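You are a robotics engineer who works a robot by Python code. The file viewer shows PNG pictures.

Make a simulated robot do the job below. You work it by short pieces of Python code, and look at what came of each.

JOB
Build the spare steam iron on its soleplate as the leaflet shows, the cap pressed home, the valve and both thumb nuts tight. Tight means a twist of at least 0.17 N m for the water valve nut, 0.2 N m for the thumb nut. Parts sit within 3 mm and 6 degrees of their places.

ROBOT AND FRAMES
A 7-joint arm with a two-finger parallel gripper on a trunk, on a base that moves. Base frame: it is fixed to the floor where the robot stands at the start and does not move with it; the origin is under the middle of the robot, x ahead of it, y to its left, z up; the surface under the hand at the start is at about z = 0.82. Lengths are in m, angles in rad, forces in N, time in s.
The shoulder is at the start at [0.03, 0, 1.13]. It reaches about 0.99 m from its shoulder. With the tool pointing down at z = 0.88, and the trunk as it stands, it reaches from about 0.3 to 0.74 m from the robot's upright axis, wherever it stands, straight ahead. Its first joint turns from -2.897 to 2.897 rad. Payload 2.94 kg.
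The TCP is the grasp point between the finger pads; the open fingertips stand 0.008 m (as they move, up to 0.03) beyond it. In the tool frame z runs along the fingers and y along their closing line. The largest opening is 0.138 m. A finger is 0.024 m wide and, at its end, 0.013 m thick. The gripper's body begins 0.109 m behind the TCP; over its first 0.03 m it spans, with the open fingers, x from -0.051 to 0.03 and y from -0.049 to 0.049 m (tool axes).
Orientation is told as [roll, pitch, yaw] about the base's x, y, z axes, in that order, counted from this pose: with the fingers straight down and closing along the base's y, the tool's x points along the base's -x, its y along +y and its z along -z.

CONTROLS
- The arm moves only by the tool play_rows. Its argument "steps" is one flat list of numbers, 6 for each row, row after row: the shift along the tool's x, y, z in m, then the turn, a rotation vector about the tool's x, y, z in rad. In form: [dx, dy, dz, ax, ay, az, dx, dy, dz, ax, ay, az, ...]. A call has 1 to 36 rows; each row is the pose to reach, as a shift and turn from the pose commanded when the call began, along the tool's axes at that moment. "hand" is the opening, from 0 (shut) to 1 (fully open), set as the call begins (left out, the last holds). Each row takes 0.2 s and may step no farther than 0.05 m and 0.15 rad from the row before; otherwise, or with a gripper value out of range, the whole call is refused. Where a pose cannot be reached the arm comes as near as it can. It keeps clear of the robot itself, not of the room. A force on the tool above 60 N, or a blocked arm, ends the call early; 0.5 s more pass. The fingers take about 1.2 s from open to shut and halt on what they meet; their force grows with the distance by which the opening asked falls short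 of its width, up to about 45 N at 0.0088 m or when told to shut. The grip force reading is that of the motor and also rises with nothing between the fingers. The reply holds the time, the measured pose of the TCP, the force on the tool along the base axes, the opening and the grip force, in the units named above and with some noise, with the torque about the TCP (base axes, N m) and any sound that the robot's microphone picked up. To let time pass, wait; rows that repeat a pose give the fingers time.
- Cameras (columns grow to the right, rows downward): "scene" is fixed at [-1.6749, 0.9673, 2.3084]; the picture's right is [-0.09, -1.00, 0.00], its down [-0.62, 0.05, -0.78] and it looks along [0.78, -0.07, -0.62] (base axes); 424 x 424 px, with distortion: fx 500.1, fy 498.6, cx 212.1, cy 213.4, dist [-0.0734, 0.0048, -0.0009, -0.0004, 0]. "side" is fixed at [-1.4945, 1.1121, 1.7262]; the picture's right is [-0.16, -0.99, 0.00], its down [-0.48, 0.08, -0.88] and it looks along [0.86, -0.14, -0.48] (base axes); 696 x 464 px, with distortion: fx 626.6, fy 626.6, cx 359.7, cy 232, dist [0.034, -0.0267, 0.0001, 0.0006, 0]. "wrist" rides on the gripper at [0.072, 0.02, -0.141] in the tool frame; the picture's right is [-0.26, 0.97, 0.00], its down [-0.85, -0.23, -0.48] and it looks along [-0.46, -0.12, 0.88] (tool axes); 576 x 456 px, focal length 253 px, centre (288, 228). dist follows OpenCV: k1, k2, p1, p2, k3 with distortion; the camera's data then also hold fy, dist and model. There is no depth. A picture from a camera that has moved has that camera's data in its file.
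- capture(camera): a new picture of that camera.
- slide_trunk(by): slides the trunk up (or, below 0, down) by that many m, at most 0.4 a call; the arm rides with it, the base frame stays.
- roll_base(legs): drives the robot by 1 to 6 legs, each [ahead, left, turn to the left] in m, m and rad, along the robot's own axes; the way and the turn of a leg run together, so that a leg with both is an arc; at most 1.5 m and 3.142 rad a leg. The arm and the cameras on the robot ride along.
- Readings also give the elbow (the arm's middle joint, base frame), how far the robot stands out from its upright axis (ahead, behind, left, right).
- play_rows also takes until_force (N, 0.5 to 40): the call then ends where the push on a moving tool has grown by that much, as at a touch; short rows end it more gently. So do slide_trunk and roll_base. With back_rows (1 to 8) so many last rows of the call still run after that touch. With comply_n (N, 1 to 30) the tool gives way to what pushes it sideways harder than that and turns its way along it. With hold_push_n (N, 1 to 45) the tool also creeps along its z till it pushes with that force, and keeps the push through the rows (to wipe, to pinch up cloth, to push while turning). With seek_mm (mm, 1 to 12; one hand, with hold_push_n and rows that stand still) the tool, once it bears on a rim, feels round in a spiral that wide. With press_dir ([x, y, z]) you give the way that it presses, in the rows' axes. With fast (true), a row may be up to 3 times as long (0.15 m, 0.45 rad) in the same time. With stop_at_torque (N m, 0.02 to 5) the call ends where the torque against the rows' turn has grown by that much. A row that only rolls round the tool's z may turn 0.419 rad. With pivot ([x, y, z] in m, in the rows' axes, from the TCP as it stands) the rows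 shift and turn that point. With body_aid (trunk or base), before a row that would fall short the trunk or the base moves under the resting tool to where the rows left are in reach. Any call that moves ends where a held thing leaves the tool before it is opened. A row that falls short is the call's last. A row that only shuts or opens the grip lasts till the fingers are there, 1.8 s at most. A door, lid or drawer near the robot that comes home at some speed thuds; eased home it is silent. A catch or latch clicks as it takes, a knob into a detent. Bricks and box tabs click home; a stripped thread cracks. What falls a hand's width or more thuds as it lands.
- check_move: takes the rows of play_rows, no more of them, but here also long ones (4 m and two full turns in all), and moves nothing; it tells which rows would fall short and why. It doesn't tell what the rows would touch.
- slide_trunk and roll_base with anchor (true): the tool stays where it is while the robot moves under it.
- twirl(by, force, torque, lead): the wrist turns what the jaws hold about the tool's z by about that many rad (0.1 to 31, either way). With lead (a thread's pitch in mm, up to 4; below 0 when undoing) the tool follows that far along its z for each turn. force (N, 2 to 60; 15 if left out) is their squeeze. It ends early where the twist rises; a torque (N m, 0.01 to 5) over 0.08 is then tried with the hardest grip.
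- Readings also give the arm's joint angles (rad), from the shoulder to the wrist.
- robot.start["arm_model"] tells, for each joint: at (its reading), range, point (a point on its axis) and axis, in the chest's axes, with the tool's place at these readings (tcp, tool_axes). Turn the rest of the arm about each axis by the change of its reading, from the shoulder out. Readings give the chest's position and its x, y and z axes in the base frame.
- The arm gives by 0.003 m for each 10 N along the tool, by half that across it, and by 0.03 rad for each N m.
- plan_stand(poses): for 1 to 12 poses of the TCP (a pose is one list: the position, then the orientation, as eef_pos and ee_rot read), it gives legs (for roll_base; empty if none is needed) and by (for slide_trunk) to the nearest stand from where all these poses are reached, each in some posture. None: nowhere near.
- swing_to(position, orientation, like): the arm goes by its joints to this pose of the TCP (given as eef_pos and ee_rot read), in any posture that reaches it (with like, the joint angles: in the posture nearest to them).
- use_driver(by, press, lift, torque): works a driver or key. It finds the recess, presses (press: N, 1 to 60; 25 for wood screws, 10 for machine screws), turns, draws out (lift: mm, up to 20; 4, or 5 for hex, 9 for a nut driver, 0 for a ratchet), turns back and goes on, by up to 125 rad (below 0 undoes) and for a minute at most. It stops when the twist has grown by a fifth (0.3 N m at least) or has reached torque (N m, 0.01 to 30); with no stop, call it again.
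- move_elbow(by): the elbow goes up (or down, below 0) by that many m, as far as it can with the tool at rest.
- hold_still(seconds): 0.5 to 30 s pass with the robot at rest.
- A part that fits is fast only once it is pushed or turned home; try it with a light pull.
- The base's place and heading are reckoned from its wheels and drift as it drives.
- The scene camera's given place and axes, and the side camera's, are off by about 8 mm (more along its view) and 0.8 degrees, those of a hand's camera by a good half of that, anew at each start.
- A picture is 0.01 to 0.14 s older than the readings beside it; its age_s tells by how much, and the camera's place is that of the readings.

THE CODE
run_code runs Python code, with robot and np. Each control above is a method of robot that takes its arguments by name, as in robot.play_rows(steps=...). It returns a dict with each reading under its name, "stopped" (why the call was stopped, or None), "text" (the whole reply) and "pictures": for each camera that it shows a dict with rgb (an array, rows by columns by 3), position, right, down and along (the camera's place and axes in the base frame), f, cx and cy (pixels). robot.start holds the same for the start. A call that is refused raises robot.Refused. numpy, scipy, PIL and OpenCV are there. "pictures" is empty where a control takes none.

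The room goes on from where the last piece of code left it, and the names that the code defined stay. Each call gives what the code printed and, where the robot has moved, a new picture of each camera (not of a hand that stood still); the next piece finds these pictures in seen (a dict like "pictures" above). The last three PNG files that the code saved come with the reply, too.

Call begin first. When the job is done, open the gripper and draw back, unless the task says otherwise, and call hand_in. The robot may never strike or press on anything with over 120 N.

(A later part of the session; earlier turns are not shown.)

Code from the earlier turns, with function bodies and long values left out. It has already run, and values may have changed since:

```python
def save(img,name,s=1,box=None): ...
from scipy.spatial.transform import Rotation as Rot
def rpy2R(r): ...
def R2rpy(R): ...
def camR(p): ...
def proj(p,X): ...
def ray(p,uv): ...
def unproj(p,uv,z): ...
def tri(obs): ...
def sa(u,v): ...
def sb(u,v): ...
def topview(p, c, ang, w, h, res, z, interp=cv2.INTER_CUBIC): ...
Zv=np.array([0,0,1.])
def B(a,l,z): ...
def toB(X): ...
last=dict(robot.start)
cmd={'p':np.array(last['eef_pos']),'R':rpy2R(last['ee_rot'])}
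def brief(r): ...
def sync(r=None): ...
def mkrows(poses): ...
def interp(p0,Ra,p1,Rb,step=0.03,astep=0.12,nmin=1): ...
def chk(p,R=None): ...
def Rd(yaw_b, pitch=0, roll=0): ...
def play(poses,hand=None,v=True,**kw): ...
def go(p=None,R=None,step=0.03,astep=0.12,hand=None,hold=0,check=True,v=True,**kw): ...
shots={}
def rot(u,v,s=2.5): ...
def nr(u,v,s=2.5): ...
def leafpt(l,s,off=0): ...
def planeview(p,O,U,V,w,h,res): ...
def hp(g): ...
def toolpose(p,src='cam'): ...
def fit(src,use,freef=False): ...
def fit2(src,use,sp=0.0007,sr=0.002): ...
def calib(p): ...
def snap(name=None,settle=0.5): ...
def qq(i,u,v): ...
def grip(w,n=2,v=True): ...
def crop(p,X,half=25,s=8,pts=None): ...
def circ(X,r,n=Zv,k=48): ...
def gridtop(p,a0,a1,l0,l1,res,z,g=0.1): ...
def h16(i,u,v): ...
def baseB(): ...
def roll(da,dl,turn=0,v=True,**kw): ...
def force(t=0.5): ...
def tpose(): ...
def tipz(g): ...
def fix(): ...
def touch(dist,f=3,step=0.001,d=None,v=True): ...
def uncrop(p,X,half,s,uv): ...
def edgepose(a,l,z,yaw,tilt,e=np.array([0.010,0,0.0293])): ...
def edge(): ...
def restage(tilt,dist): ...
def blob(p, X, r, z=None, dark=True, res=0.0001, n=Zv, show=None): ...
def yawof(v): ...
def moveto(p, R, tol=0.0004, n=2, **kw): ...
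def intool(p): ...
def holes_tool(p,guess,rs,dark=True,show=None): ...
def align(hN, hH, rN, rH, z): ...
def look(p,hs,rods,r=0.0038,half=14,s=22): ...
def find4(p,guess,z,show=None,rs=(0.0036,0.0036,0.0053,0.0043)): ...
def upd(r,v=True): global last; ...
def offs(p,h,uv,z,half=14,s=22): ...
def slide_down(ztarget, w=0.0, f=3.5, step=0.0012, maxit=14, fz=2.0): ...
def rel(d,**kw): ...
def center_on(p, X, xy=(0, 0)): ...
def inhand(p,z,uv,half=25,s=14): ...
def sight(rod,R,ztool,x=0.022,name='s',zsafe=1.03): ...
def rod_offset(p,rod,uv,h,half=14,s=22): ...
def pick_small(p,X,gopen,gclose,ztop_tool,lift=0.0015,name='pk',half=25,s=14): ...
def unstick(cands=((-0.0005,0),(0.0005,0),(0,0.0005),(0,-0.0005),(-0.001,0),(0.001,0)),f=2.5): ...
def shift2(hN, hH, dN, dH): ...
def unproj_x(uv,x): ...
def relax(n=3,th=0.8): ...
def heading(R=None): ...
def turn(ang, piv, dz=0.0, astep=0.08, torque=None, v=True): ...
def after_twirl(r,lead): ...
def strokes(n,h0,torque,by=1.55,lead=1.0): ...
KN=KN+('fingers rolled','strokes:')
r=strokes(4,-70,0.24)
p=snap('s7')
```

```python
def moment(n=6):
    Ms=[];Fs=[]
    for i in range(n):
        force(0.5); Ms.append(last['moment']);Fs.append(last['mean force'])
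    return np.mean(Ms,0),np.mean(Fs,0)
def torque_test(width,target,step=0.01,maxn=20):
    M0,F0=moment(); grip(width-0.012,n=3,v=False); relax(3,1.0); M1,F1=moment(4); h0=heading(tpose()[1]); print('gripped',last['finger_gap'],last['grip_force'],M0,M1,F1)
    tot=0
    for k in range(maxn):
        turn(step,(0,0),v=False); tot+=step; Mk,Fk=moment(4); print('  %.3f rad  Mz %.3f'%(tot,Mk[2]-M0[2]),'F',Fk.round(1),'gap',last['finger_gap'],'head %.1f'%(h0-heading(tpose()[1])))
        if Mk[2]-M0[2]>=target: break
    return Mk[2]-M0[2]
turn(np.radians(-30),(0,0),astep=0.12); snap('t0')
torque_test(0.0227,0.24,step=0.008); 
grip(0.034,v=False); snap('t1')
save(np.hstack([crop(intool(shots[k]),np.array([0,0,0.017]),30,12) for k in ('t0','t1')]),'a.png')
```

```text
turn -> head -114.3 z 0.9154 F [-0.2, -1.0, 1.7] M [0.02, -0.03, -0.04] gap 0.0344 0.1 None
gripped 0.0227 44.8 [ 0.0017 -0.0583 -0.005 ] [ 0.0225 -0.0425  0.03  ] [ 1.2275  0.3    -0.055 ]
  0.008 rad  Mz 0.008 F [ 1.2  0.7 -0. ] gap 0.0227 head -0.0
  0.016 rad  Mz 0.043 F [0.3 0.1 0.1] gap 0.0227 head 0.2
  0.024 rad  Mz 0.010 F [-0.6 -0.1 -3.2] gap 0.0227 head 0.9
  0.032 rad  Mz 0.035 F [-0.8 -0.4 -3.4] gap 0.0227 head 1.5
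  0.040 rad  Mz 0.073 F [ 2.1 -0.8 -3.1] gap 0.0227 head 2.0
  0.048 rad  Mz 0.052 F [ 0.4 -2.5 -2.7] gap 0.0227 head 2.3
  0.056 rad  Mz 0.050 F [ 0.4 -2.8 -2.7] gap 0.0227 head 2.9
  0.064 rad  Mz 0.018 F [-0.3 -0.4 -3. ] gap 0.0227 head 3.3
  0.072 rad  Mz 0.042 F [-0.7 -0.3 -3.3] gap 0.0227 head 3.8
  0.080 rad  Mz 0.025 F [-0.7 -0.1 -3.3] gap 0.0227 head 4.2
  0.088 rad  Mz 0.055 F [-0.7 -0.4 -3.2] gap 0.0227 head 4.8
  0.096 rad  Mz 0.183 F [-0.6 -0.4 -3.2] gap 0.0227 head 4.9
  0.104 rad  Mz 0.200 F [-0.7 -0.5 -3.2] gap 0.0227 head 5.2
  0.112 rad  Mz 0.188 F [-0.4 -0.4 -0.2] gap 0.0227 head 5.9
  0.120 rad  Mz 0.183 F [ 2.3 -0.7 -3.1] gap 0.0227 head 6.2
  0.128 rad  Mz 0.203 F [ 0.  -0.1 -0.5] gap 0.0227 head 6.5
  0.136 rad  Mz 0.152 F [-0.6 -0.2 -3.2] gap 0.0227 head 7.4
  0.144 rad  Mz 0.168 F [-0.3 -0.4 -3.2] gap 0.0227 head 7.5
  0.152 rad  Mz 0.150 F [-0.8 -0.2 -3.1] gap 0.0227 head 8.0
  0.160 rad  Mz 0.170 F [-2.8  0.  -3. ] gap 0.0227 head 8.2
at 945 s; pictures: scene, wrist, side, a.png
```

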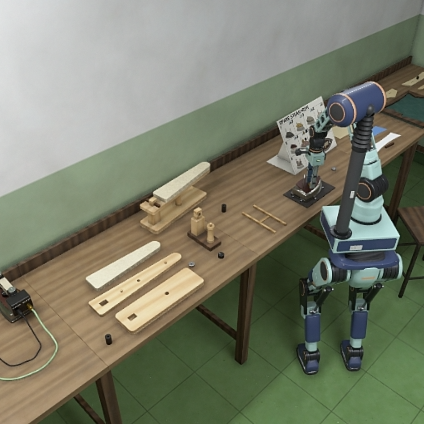

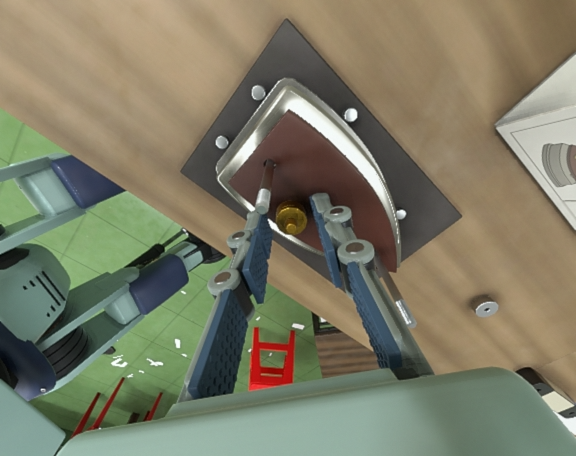

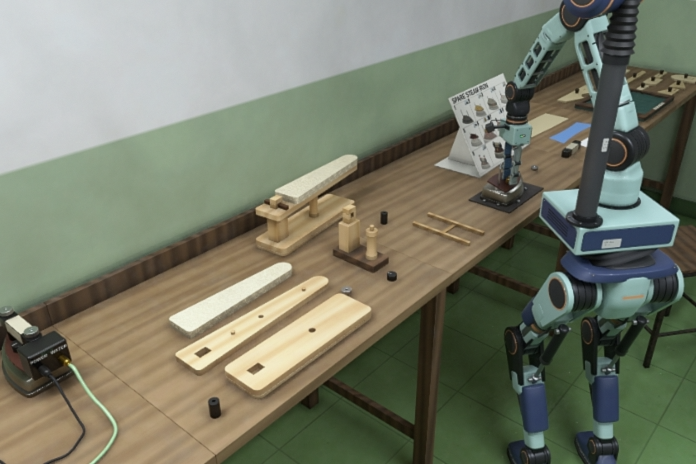

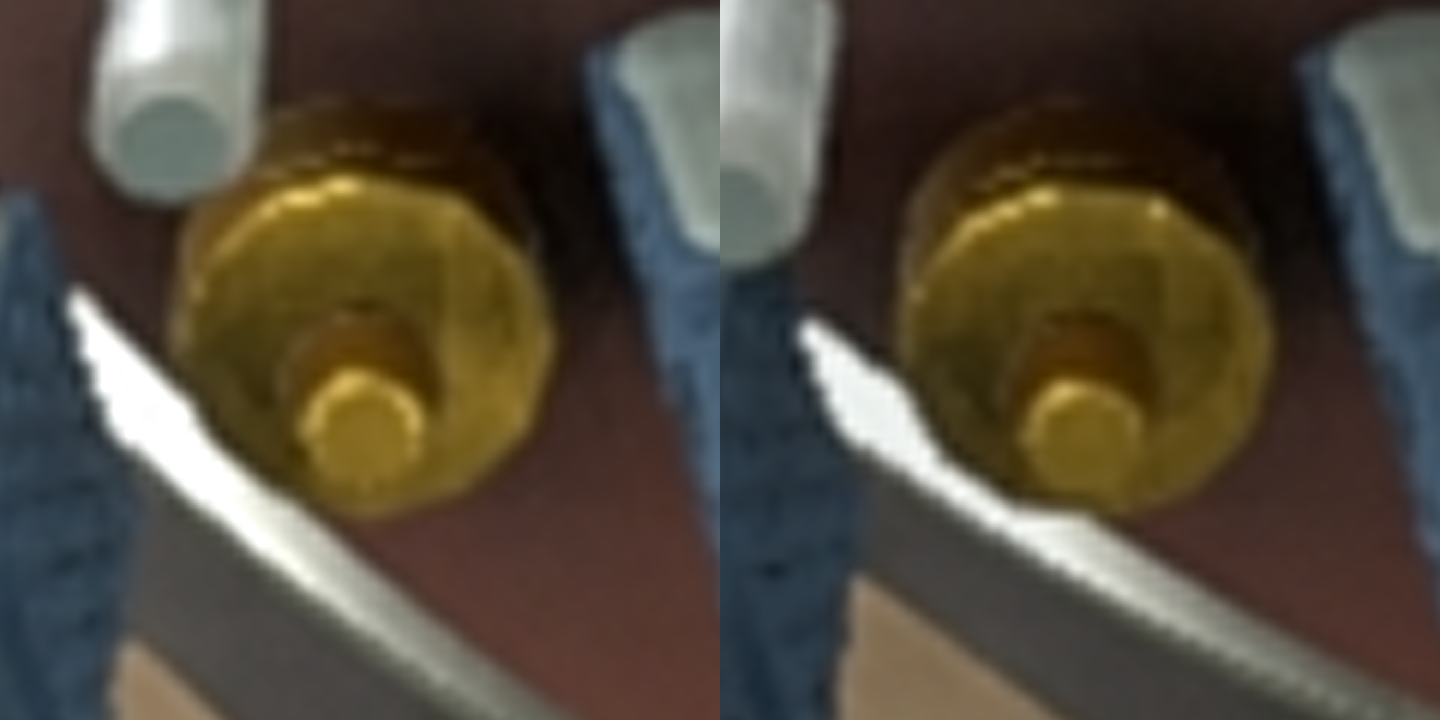

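```python
def topreg(k,z,c=(0.44,0.045),h=(0.09,0.13),res=0.0003): return gridtop(shots[k],c[0]-h[0],c[0]+h[0],c[1]-h[1],c[1]+h[1],res,z,None)
save(np.vstack([np.hstack([topreg(k,z) for k in ('t0','t1')]) for z in (0.833,0.881)]),'a.png')
save(np.hstack([topreg(k,0.898,(0.421,0.0615),(0.018,0.018),0.00008) for k in ('s6','s7','t0','t1')]),'b.png')
```

```text
at 945 s; pictures: a.png, b.png
```

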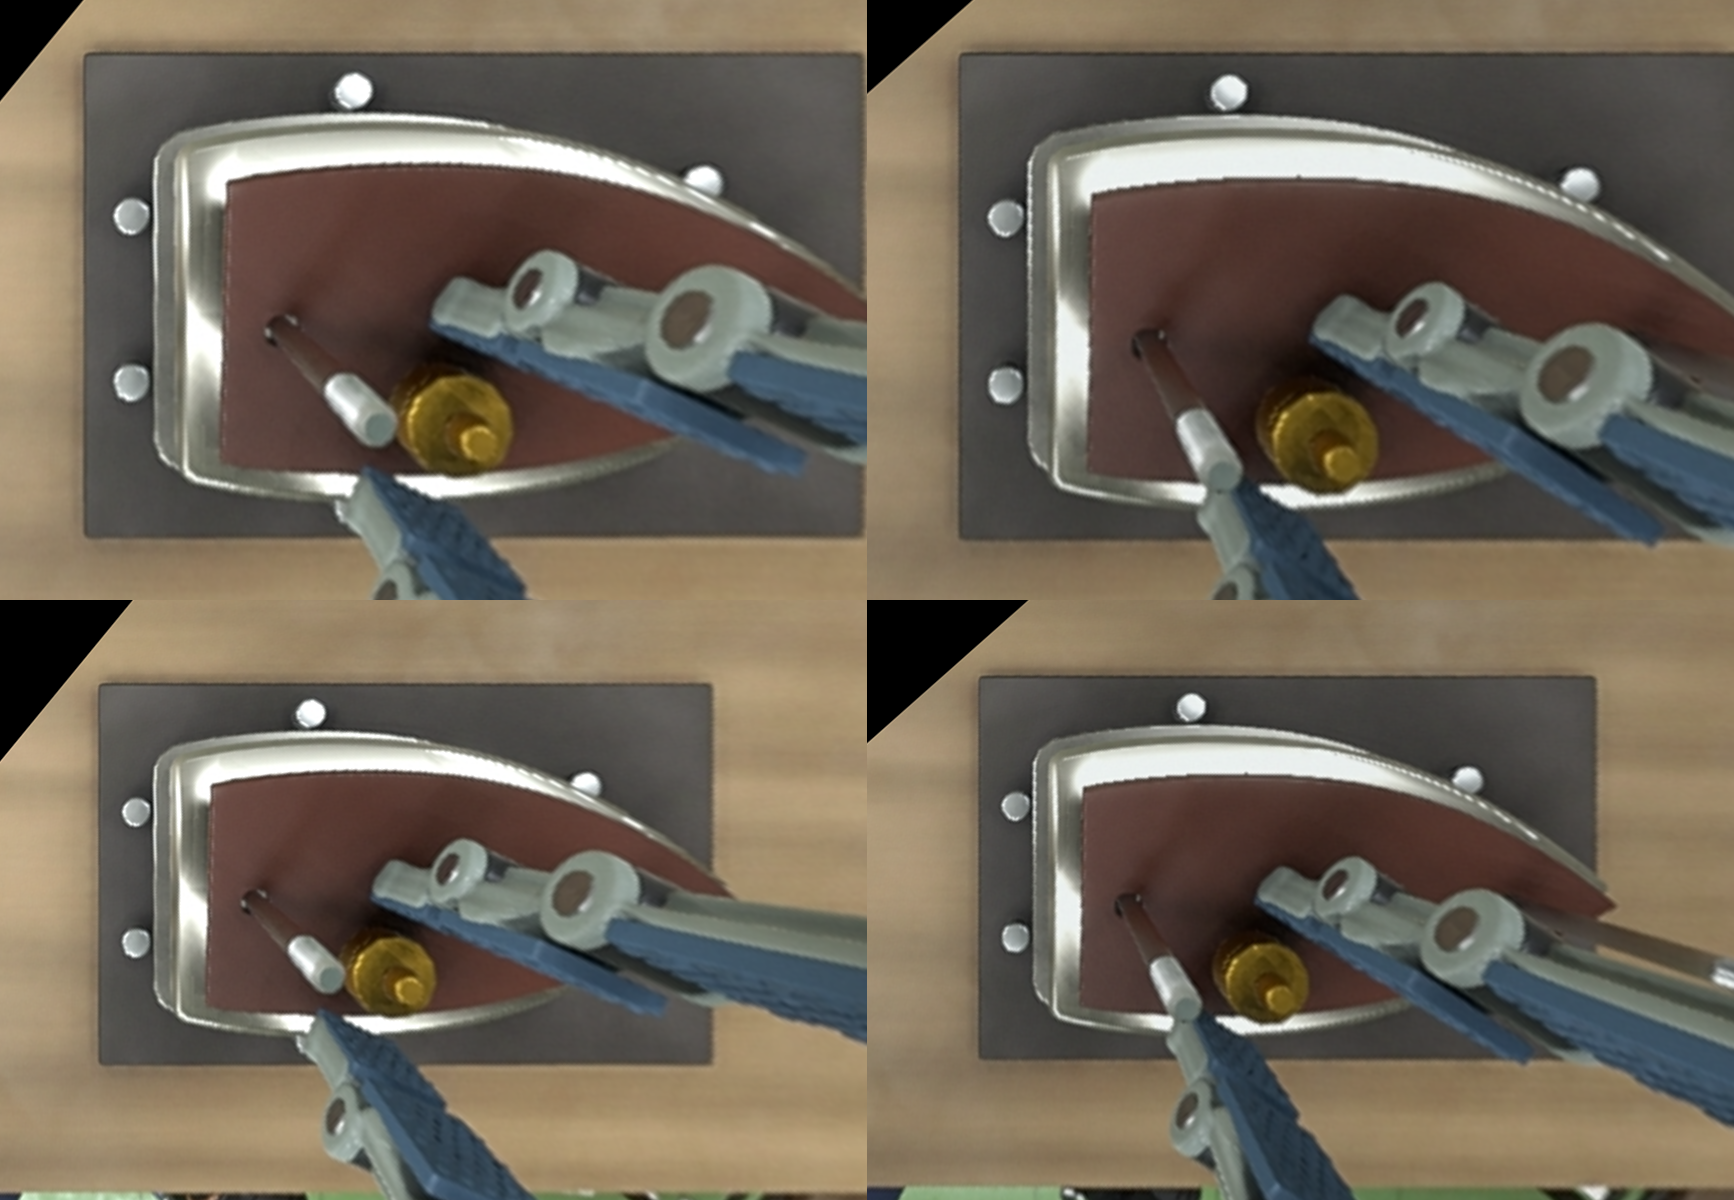

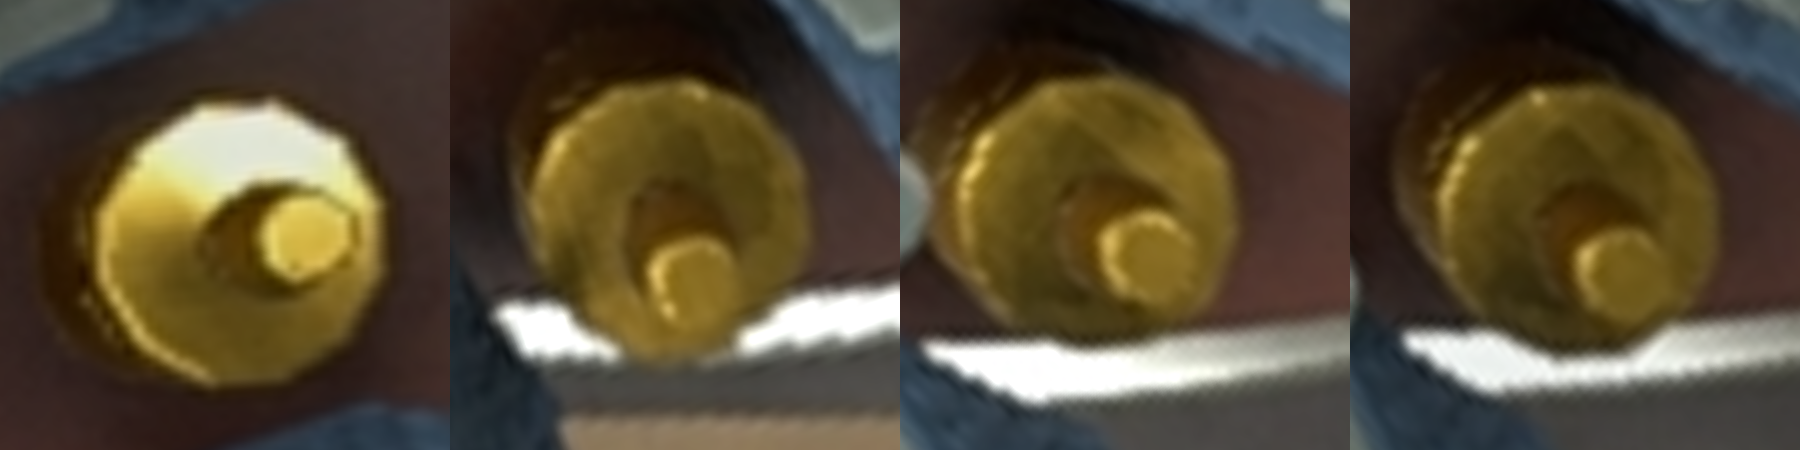

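```python
turn(np.radians(-30),(0,0),astep=0.12)
torque_test(0.0227,0.27,step=0.035,maxn=16)
snap('t2'); save(crop(intool(shots['t2']),np.array([0,0,0.017]),30,12),'a.png')
```

```text
turn -> head -93.5 z 0.9159 F [-0.2, -0.2, 0.9] M [0.02, -0.02, -0.01] gap 0.0336 0.1 None
gripped 0.0228 44.3 [0.0117 0.01   0.005 ] [ 0.0025 -0.015   0.0375] [ 0.3725 -0.03   -0.2375]
  0.035 rad  Mz 0.035 F [-0.1 -0.  -0.2] gap 0.0228 head 1.9
  0.070 rad  Mz 0.237 F [-0.6 -2.1  2.5] gap 0.0228 head 3.7
  0.105 rad  Mz 0.330 F [-2.1 -1.7  0.5] gap 0.0223 head 5.7
at 962 s; pictures: scene, wrist, side, a.png
```

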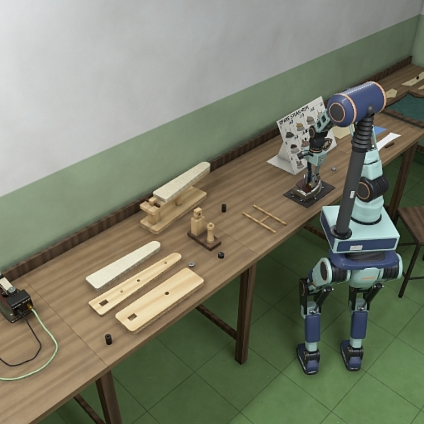

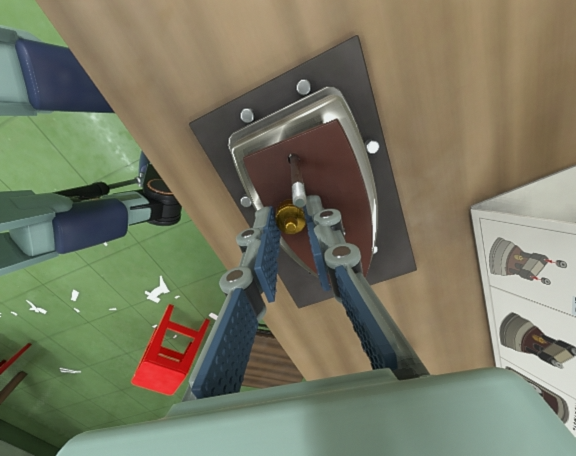

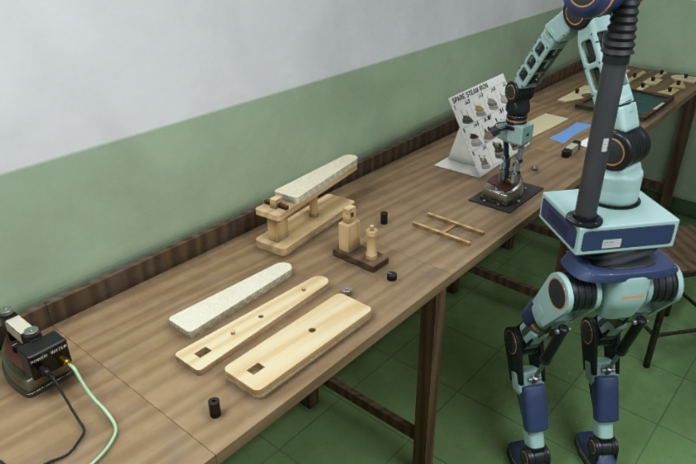

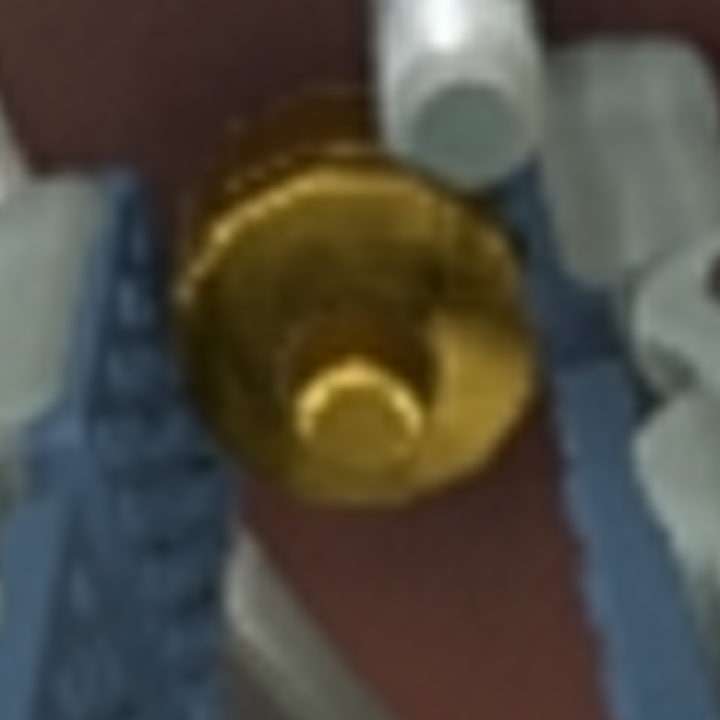

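```python
print(moment(6))
grip(0.034,v=False); go(np.array([*cmd['p'][:2],1.03]),step=0.012,v=False); force(); fix(); snap('after_valve')
go(B(0.42,0.40,1.05),Rd(20),hand=0.05/0.138,v=False)
Xc=B(0.40,0.69,0.83)
go(B(0.40,0.62,1.0),Rd(60),v=False); p=snap('c0')
save(p['rgb'],'a.png',2); save(gridtop(p,0.3,0.6,0.55,0.9,0.0004,0.835,0.02),'b.png')
```

```text
(array([-0.0183,  0.0367,  0.2767]), array([-2.1517, -1.7617,  0.77  ]))
   ! 973.5 stops so far: 1
t=973.5 B [0.4208 0.331  1.0464] rpy [-0.006  0.003  0.626] F [-0.4, -0.2, -0.3] M [-0.03, -0.02, 0.01] gap 0.0493 gf 0.0 stop: stopped in row 16: the arm was blocked (arm near the robot's body); the commanded pose is now the measured one
   > joints allow a turn about the tool's z of: [0.175, -3.491]
   > stops so far: 1
   > stopped in row 16: the arm was blocked (arm near the robot's body); the commanded pose is now the measured one
   ! 974.2 stops so far: 2
t=974.2 B [0.4211 0.3319 1.0456] rpy [-0.005  0.     0.631] F [0.0, 0.8, 0.6] M [-0.02, 0.0, -0.03] gap 0.0493 gf 0.1 stop: stopped in row 2: the arm was blocked (arm near the robot's body); the commanded pose is now the measured one
   > joints allow a turn about the tool's z of: [0.0, -3.491]
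   > stops so far: 2
   > stopped in row 2: the arm was blocked (arm near the robot's body); the commanded pose is now the measured one
   ! 974.7 stops so far: 2
at 975 s; pictures: scene, wrist, side, a.png, b.png
```

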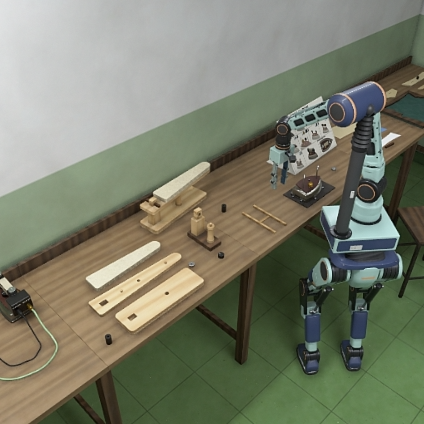

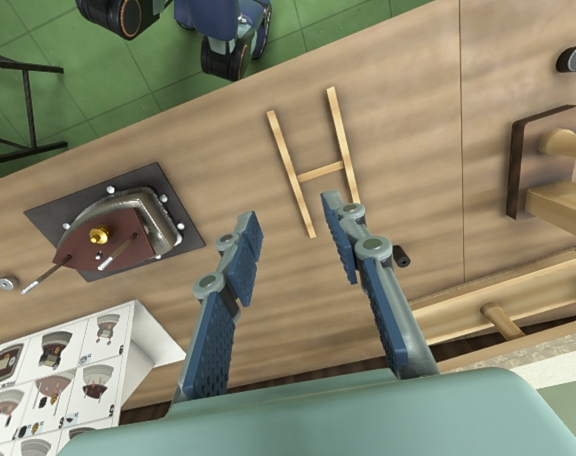

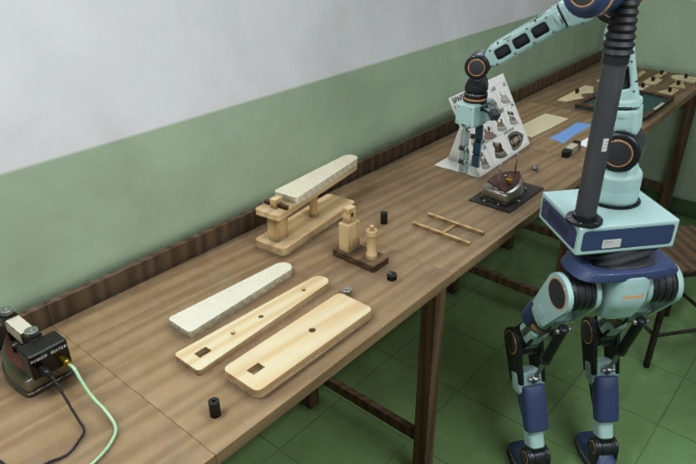

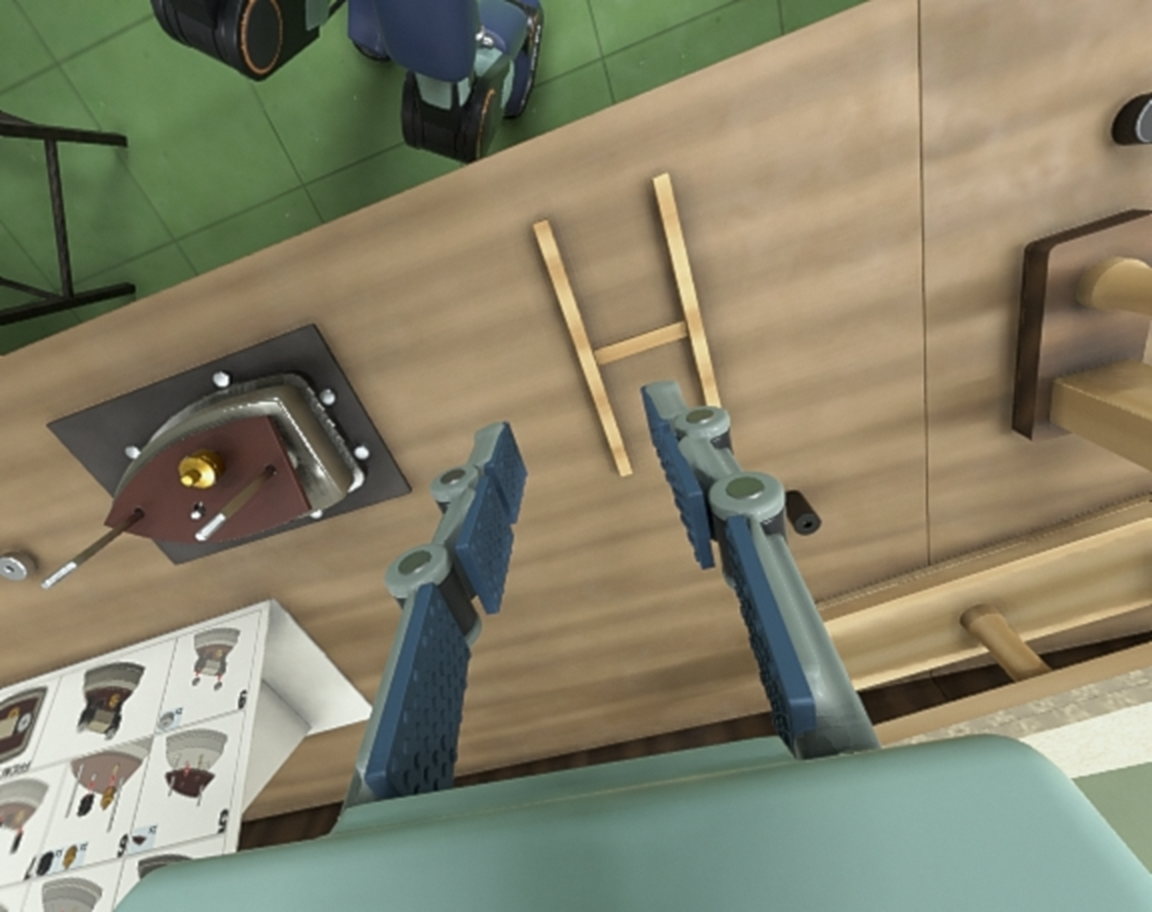

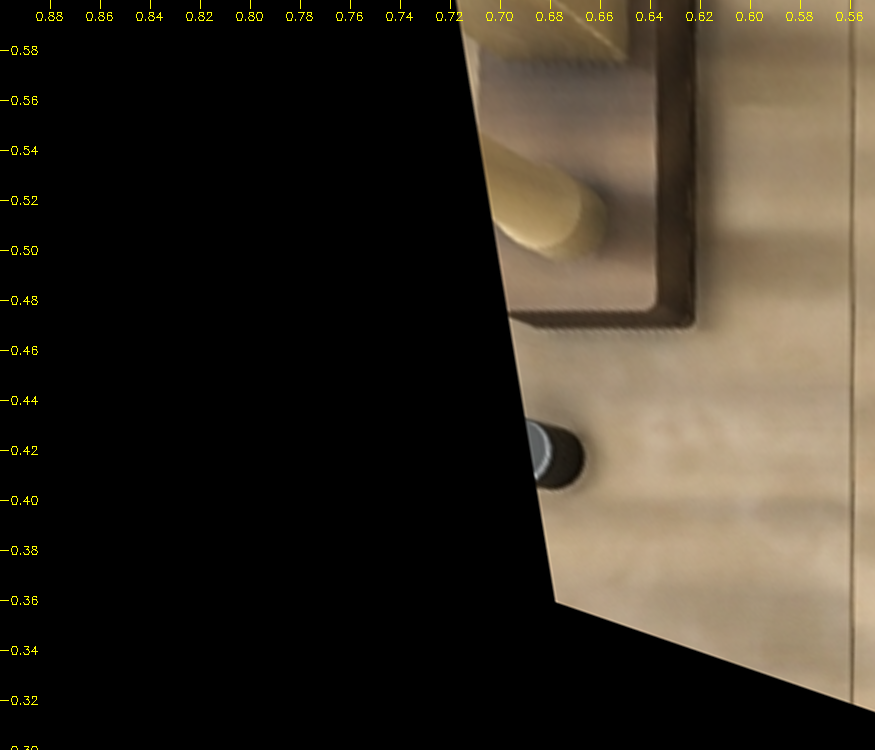

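```python
r=robot.hold_still(seconds=0.5)
print(r['text'])
print({k:v for k,v in r.items() if k not in('text','pictures')})
import inspect
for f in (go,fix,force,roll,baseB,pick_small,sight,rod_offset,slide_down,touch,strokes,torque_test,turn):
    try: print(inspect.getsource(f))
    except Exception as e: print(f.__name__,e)
print(robot.start['arm_model'])
```

```text
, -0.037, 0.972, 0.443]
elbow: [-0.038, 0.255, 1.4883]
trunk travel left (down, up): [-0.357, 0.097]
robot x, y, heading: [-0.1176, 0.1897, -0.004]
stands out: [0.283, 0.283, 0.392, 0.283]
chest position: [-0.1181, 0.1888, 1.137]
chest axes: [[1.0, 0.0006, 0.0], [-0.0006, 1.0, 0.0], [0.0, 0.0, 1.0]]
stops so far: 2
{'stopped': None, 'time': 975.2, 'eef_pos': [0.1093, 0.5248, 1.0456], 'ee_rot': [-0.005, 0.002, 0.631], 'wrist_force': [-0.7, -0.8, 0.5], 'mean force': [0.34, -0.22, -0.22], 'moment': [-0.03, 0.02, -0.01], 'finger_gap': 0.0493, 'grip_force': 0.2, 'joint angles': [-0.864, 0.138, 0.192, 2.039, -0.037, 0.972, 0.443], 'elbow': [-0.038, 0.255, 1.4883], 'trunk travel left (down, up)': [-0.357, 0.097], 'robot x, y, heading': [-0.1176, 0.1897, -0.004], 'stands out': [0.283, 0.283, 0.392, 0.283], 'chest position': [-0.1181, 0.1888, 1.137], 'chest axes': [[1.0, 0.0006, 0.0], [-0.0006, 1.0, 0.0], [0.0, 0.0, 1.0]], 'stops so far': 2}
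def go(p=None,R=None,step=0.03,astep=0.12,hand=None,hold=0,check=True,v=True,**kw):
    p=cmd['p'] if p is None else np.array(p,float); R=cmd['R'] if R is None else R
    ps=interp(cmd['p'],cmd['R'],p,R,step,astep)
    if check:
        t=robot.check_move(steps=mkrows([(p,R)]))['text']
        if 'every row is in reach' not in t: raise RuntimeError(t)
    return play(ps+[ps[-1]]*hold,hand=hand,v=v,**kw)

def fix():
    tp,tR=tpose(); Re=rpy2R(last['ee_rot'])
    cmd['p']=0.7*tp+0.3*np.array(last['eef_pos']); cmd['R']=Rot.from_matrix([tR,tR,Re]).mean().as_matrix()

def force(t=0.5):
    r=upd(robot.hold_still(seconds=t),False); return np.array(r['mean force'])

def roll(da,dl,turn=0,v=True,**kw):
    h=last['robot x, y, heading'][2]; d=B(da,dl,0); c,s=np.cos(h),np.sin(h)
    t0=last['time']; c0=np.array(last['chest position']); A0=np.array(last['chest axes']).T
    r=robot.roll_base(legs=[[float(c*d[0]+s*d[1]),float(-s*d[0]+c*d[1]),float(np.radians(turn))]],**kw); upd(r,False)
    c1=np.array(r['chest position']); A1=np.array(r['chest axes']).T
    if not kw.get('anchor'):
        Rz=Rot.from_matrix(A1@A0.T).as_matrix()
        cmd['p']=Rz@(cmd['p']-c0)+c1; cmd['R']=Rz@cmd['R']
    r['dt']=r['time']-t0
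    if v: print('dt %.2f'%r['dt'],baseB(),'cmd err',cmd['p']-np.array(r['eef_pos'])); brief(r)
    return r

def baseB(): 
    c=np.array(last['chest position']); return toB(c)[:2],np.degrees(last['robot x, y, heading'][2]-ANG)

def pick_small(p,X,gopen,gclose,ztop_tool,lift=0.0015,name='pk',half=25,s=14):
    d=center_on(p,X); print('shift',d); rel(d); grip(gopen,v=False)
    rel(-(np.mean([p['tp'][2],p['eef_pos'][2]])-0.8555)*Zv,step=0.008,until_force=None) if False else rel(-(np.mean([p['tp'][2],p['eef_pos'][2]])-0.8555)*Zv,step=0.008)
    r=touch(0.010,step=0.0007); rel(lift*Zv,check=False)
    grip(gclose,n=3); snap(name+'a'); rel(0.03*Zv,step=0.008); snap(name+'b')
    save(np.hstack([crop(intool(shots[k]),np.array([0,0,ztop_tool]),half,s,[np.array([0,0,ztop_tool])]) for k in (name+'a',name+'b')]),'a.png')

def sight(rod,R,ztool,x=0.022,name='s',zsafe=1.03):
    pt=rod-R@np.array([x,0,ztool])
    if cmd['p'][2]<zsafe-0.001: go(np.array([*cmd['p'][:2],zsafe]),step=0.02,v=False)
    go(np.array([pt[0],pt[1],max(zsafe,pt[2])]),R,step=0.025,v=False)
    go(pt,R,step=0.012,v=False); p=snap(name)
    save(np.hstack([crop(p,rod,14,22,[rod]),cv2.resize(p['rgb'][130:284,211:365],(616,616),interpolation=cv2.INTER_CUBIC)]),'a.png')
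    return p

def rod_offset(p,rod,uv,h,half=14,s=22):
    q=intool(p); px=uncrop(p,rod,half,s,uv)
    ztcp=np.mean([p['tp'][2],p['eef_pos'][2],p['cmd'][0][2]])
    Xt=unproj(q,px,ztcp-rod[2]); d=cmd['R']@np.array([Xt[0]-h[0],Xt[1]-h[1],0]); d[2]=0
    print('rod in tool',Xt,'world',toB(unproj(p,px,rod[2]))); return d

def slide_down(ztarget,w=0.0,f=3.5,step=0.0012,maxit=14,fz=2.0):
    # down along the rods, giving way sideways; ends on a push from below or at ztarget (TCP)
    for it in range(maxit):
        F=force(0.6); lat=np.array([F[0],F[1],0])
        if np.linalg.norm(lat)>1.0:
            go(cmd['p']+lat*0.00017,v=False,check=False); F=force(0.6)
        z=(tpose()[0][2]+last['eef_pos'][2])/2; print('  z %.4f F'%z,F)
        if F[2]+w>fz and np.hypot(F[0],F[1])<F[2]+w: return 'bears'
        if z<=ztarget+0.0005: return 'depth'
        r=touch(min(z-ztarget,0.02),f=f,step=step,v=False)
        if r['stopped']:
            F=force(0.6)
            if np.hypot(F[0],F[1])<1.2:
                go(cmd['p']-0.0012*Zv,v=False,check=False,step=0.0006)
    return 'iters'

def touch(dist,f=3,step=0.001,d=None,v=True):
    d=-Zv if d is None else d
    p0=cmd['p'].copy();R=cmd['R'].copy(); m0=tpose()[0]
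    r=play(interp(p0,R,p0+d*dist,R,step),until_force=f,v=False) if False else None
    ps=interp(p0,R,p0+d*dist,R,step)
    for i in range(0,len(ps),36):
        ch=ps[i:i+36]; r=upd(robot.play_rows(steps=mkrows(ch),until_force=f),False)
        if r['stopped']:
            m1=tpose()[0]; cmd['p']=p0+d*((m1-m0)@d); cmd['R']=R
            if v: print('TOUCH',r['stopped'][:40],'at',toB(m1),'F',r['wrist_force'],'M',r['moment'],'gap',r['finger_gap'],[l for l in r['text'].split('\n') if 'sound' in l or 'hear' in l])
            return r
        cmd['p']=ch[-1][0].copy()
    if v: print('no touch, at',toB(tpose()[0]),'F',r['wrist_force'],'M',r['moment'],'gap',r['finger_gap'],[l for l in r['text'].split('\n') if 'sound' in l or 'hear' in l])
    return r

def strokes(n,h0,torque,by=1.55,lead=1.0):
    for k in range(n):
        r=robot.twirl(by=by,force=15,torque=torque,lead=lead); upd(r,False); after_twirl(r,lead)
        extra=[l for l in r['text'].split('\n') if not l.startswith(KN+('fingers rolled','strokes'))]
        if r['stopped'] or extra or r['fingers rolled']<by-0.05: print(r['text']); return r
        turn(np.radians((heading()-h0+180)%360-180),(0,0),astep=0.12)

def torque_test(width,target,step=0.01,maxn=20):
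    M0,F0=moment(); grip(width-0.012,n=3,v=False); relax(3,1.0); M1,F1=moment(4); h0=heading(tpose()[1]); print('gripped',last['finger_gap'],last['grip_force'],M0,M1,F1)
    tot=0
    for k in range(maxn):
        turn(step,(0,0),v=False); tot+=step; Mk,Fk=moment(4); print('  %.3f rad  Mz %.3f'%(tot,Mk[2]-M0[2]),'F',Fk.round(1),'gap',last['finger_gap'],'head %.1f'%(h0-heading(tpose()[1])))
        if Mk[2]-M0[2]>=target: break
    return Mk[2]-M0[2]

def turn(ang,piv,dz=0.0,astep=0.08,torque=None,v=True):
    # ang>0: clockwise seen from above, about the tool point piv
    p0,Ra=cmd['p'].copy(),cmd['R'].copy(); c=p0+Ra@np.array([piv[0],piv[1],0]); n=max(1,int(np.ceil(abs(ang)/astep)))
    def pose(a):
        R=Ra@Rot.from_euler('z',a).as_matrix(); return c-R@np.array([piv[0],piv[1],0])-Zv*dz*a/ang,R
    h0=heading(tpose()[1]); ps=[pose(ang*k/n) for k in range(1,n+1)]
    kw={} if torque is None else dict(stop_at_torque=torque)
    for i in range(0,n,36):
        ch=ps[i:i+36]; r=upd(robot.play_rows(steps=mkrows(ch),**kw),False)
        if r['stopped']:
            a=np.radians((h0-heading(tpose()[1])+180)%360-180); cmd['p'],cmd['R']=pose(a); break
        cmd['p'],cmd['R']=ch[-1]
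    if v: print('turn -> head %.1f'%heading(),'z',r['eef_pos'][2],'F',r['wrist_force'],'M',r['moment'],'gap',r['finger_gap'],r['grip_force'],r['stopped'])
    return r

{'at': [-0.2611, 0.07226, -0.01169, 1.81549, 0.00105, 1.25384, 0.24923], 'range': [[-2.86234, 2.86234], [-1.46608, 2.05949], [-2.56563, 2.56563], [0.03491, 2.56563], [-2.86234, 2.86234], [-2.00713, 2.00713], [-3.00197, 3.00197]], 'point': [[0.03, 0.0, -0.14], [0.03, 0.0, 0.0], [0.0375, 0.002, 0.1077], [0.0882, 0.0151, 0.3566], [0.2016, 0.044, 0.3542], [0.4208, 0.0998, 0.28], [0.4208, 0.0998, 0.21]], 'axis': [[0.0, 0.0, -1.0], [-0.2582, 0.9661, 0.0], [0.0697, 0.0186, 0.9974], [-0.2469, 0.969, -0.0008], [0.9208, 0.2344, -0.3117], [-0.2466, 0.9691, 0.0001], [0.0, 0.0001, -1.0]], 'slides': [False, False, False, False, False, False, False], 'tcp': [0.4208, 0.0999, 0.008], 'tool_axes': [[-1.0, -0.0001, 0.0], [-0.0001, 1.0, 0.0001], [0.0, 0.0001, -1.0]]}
at 975 s; pictures: scene, wrist, side
```

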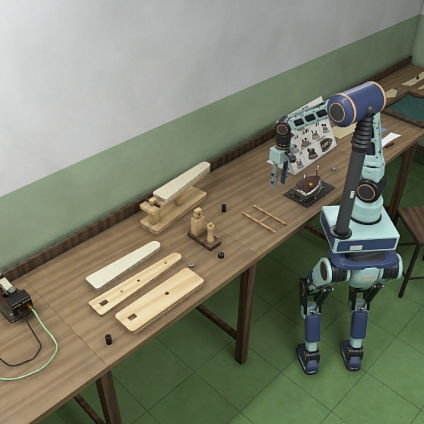

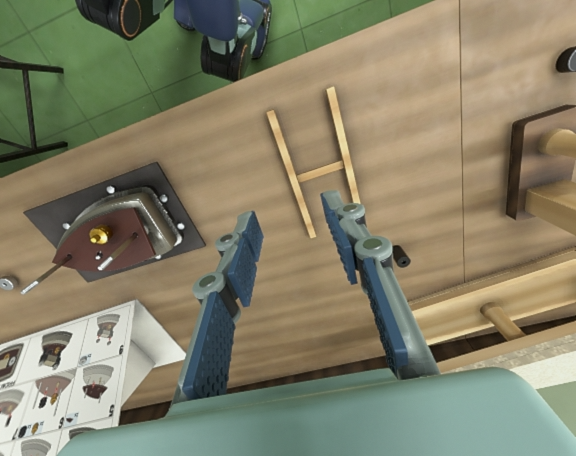

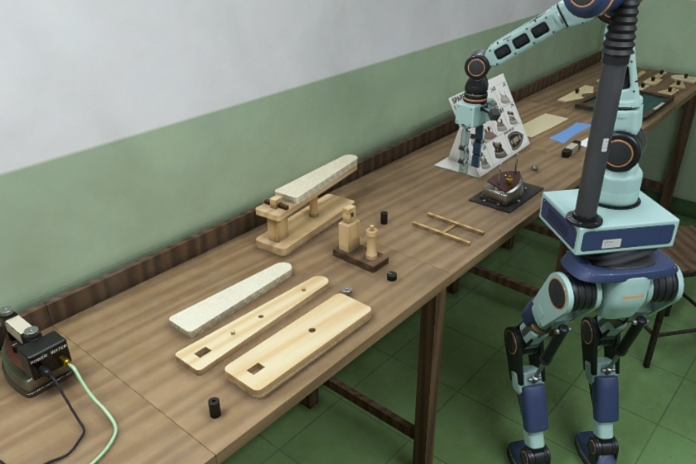

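```python
force(); fix()
r=go(B(0.44,0.22,1.06),Rd(0),step=0.02); print(r['stopped'],r['joint angles'],r['elbow'])
r=roll(-0.02,0.0,40,anchor=True); print(r['stopped'],r['joint angles'],r['elbow'],r['stands out'])
```

```text
! 975.7 stops so far: 2
t=977.3 B [0.4384 0.2194 1.0605] rpy [ 0.    -0.003  0.696] F [0.4, -0.2, -0.2] M [0.03, 0.03, 0.0] gap 0.0493 gf 0.3 stop: None
   > joints allow a turn about the tool's z of: [2.967, -3.142]
   > stops so far: 2
None [-0.668, 0.105, 0.08, 2.033, -0.009, 1.002, 0.059] [-0.0335, 0.2352, 1.4918]
   ! 983.6 stops so far: 2
dt 6.30 (array([0.0128, 0.213 ]), np.float64(-0.29402479743395227)) cmd err [-0.0028  0.002  -0.0013]
t=983.6 B [0.4409 0.2167 1.0613] rpy [0.002 0.    0.696] F [0.1, 0.1, 0.3] M [0.01, 0.0, 0.0] gap 0.0496 gf 0.4 stop: None
   > stops so far: 2
None [-0.248, 0.138, -0.253, 1.995, 0.042, 1.012, -0.026] [-0.0496, 0.2546, 1.4884] [0.478, 0.283, 0.286, 0.283]
at 984 s; pictures: scene, wrist, side
```

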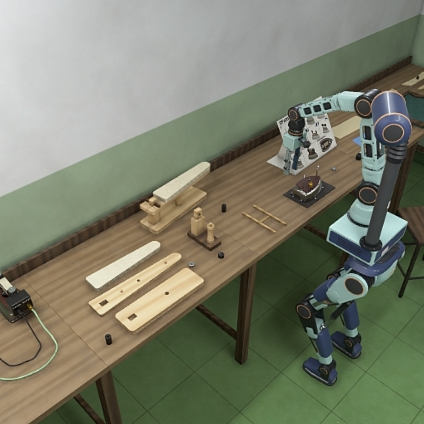

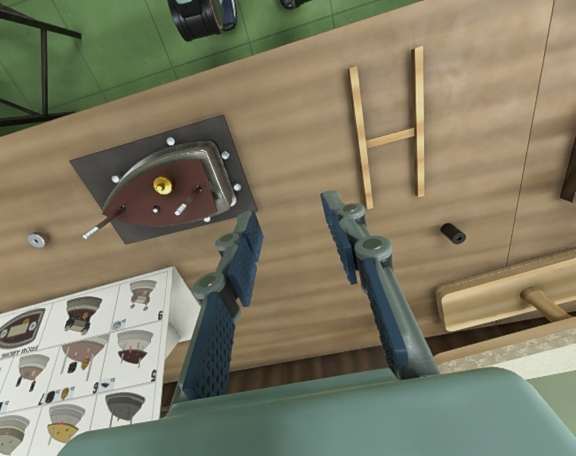

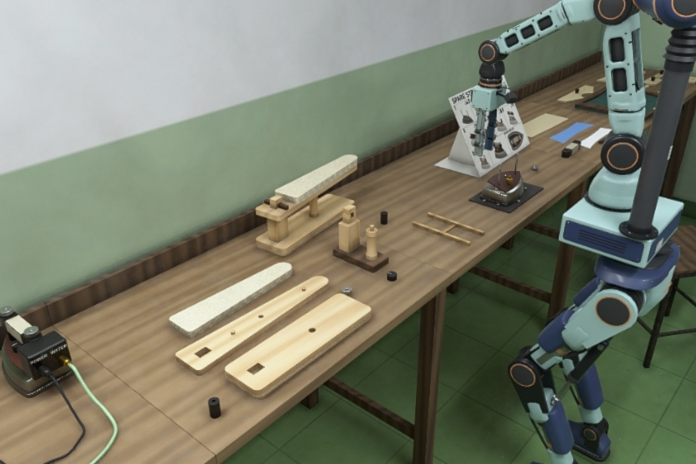

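```python
force(); fix()
r=roll(0.0,0.28); force(); fix()
r=go(B(0.41,0.62,1.08),Rd(0),step=0.025); print(r['stopped'],r['joint angles'],r['elbow'])
p=snap('capv1'); save(np.hstack([gridtop(p,0.32,0.62,0.55,0.9,0.0005,0.83)]),'a.png')
```

```text
! 984.2 stops so far: 2
   ! 987.3 stops so far: 2
dt 3.10 (array([0.0122, 0.4981]), np.float64(-0.408616356460117)) cmd err [-0.0012 -0.0011  0.0005]
t=987.3 B [0.4408 0.5004 1.0598] rpy [ 0.002 -0.001  0.69 ] F [-0.7, -0.7, 0.4] M [0.01, 0.04, 0.01] gap 0.0499 gf 0.3 stop: None
   > stops so far: 2
   ! 987.8 stops so far: 2
t=989.4 B [0.4066 0.6202 1.08  ] rpy [-0.002 -0.004  0.699] F [0.4, 0.5, -0.4] M [-0.01, 0.03, 0.0] gap 0.0499 gf 0.5 stop: None
   > joints allow a turn about the tool's z of: [2.618, -3.316]
   > stops so far: 2
None [-0.436, 0.077, -0.105, 2.004, 0.003, 1.059, 0.318] [-0.258, 0.4627, 1.4944]
   ! 989.9 stops so far: 2
at 990 s; pictures: scene, wrist, side, a.png
```

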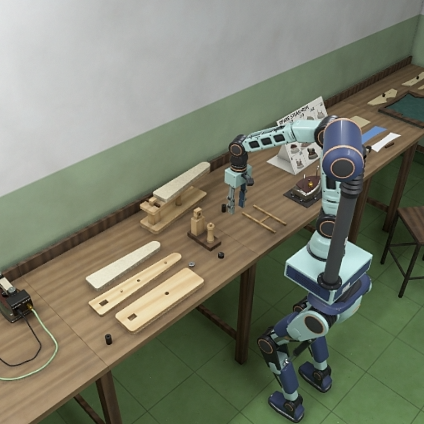

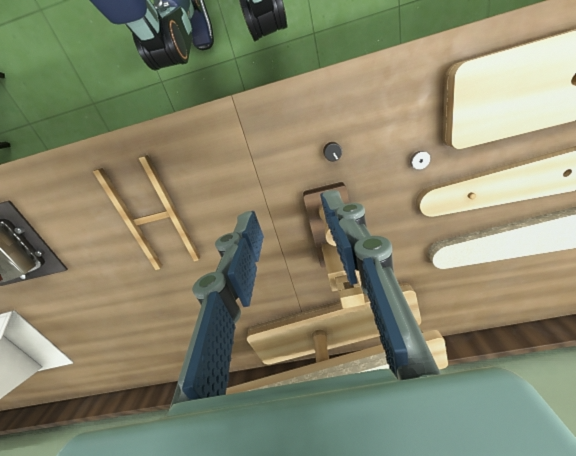

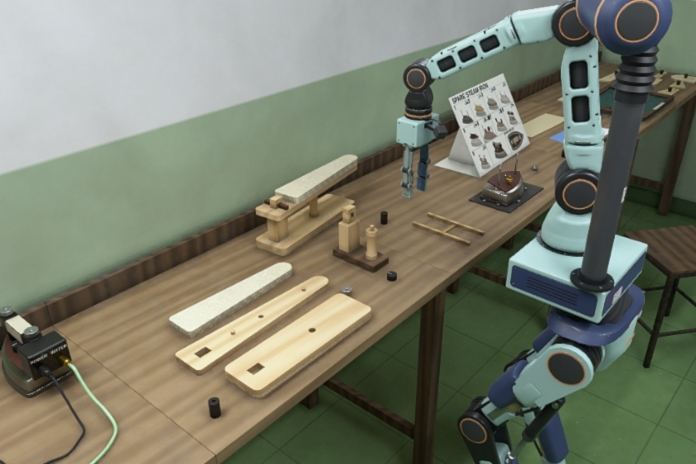

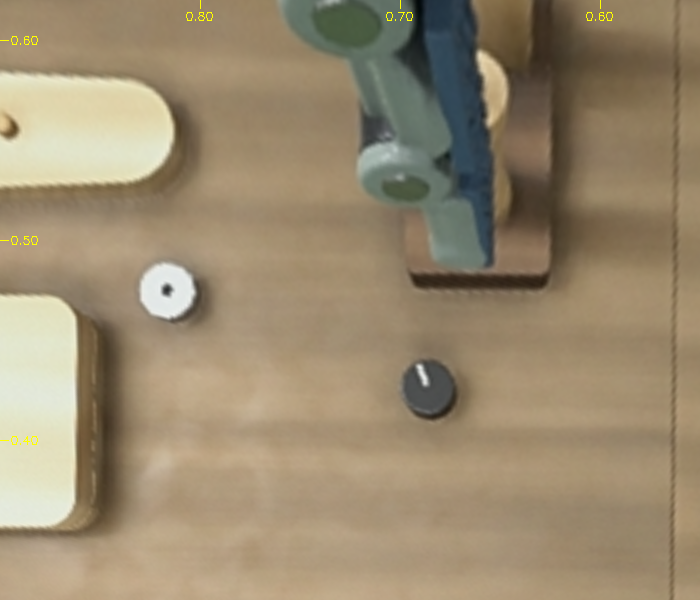

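```python
print(list(shots.keys()))
r=go(B(0.415,0.675,1.06),Rd(-70),step=0.025); print(r['stopped'],r['joint angles'],r['elbow'])
r=go(B(0.415,0.675,0.99),Rd(-70),step=0.015); p=snap('capv2')
save(gridtop(p,0.35,0.60,0.58,0.80,0.0004,0.838,0.05),'a.png')
```

```text
['leaf0', 'leaf1', 'leaf2', 'leaf3', 'leaf4', 'cal0', 'cal1', 'cal2', 'cal3', 'cal4', 'cal5', 'cal6', 'cal7', 'cal8', 'cal9', 'sole0', 'sole1', 'sole2', 'sole3', 'sole4', 'g0', 'g1', 'g2', 'g3', 'g4', 'g5', 'rod0', 'rod1', 'floor0', 'floor1', 'gk0', 'gk1', 'legs0', 'legs1', 'n2a', 'n2b', 'nut2_put', 'gk2', 'gk3', 'gk4', 'gk5', 'gk6', 'gk7', 'gk8', 'gk9', 'gk10', 'gk11', 'ins0', 'ins1', 'ins2', 'ins3', 'ins4', 'after_gasket', 'cl0', 'cl1', 'cl2', 'cl3', 'cl4', 'sh0', 'sh1', 'sh2', 'sh3', 'sh4', 'sh5', 'sh6', 'sh7', 'i0', 'i1', 'i2', 'i3', 'ins5', 'ins6', 'ins7', 'ins8', 'after_shell', 'ls0', 'sp0', 'sp1', 'sp2', 'sp3', 's', 's1', 's2', 's3', 's4', 'left0', 'sp4', 'pka', 'pkb', 'loc0', 'cv0', 'cv1', 'cv2', 'cv3', 'cv4', 'cv5', 'ins9', 'ins10', 'ins11', 'ins12', 'after_cover', 'v0', 'v1', 'v2', 's5', 's6', 's7', 't0', 't1', 't2', 'after_valve', 'c0', 'capv1']
t=992.5 B [0.4131 0.6747 1.0603] rpy [-0.002 -0.004 -0.527] F [0.0, 0.3, -0.4] M [-0.07, 0.02, 0.02] gap 0.0491 gf 0.1 stop: None
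   > joints allow a turn about the tool's z of: [1.396, -4.712]
   > stops so far: 2
None [-0.572, 0.171, -0.129, 1.95, 0.023, 1.026, 1.648] [-0.2513, 0.4987, 1.4845]
t=994.1 B [0.4125 0.6746 0.9901] rpy [-0.003 -0.002 -0.523] F [0.9, -0.2, 0.5] M [0.01, -0.03, 0.0] gap 0.0491 gf 0.0 stop: None
   > joints allow a turn about the tool's z of: [2.269, -5.585]
   > stops so far: 2
   ! 994.6 stops so far: 2
at 995 s; pictures: scene, wrist, side, a.png
```

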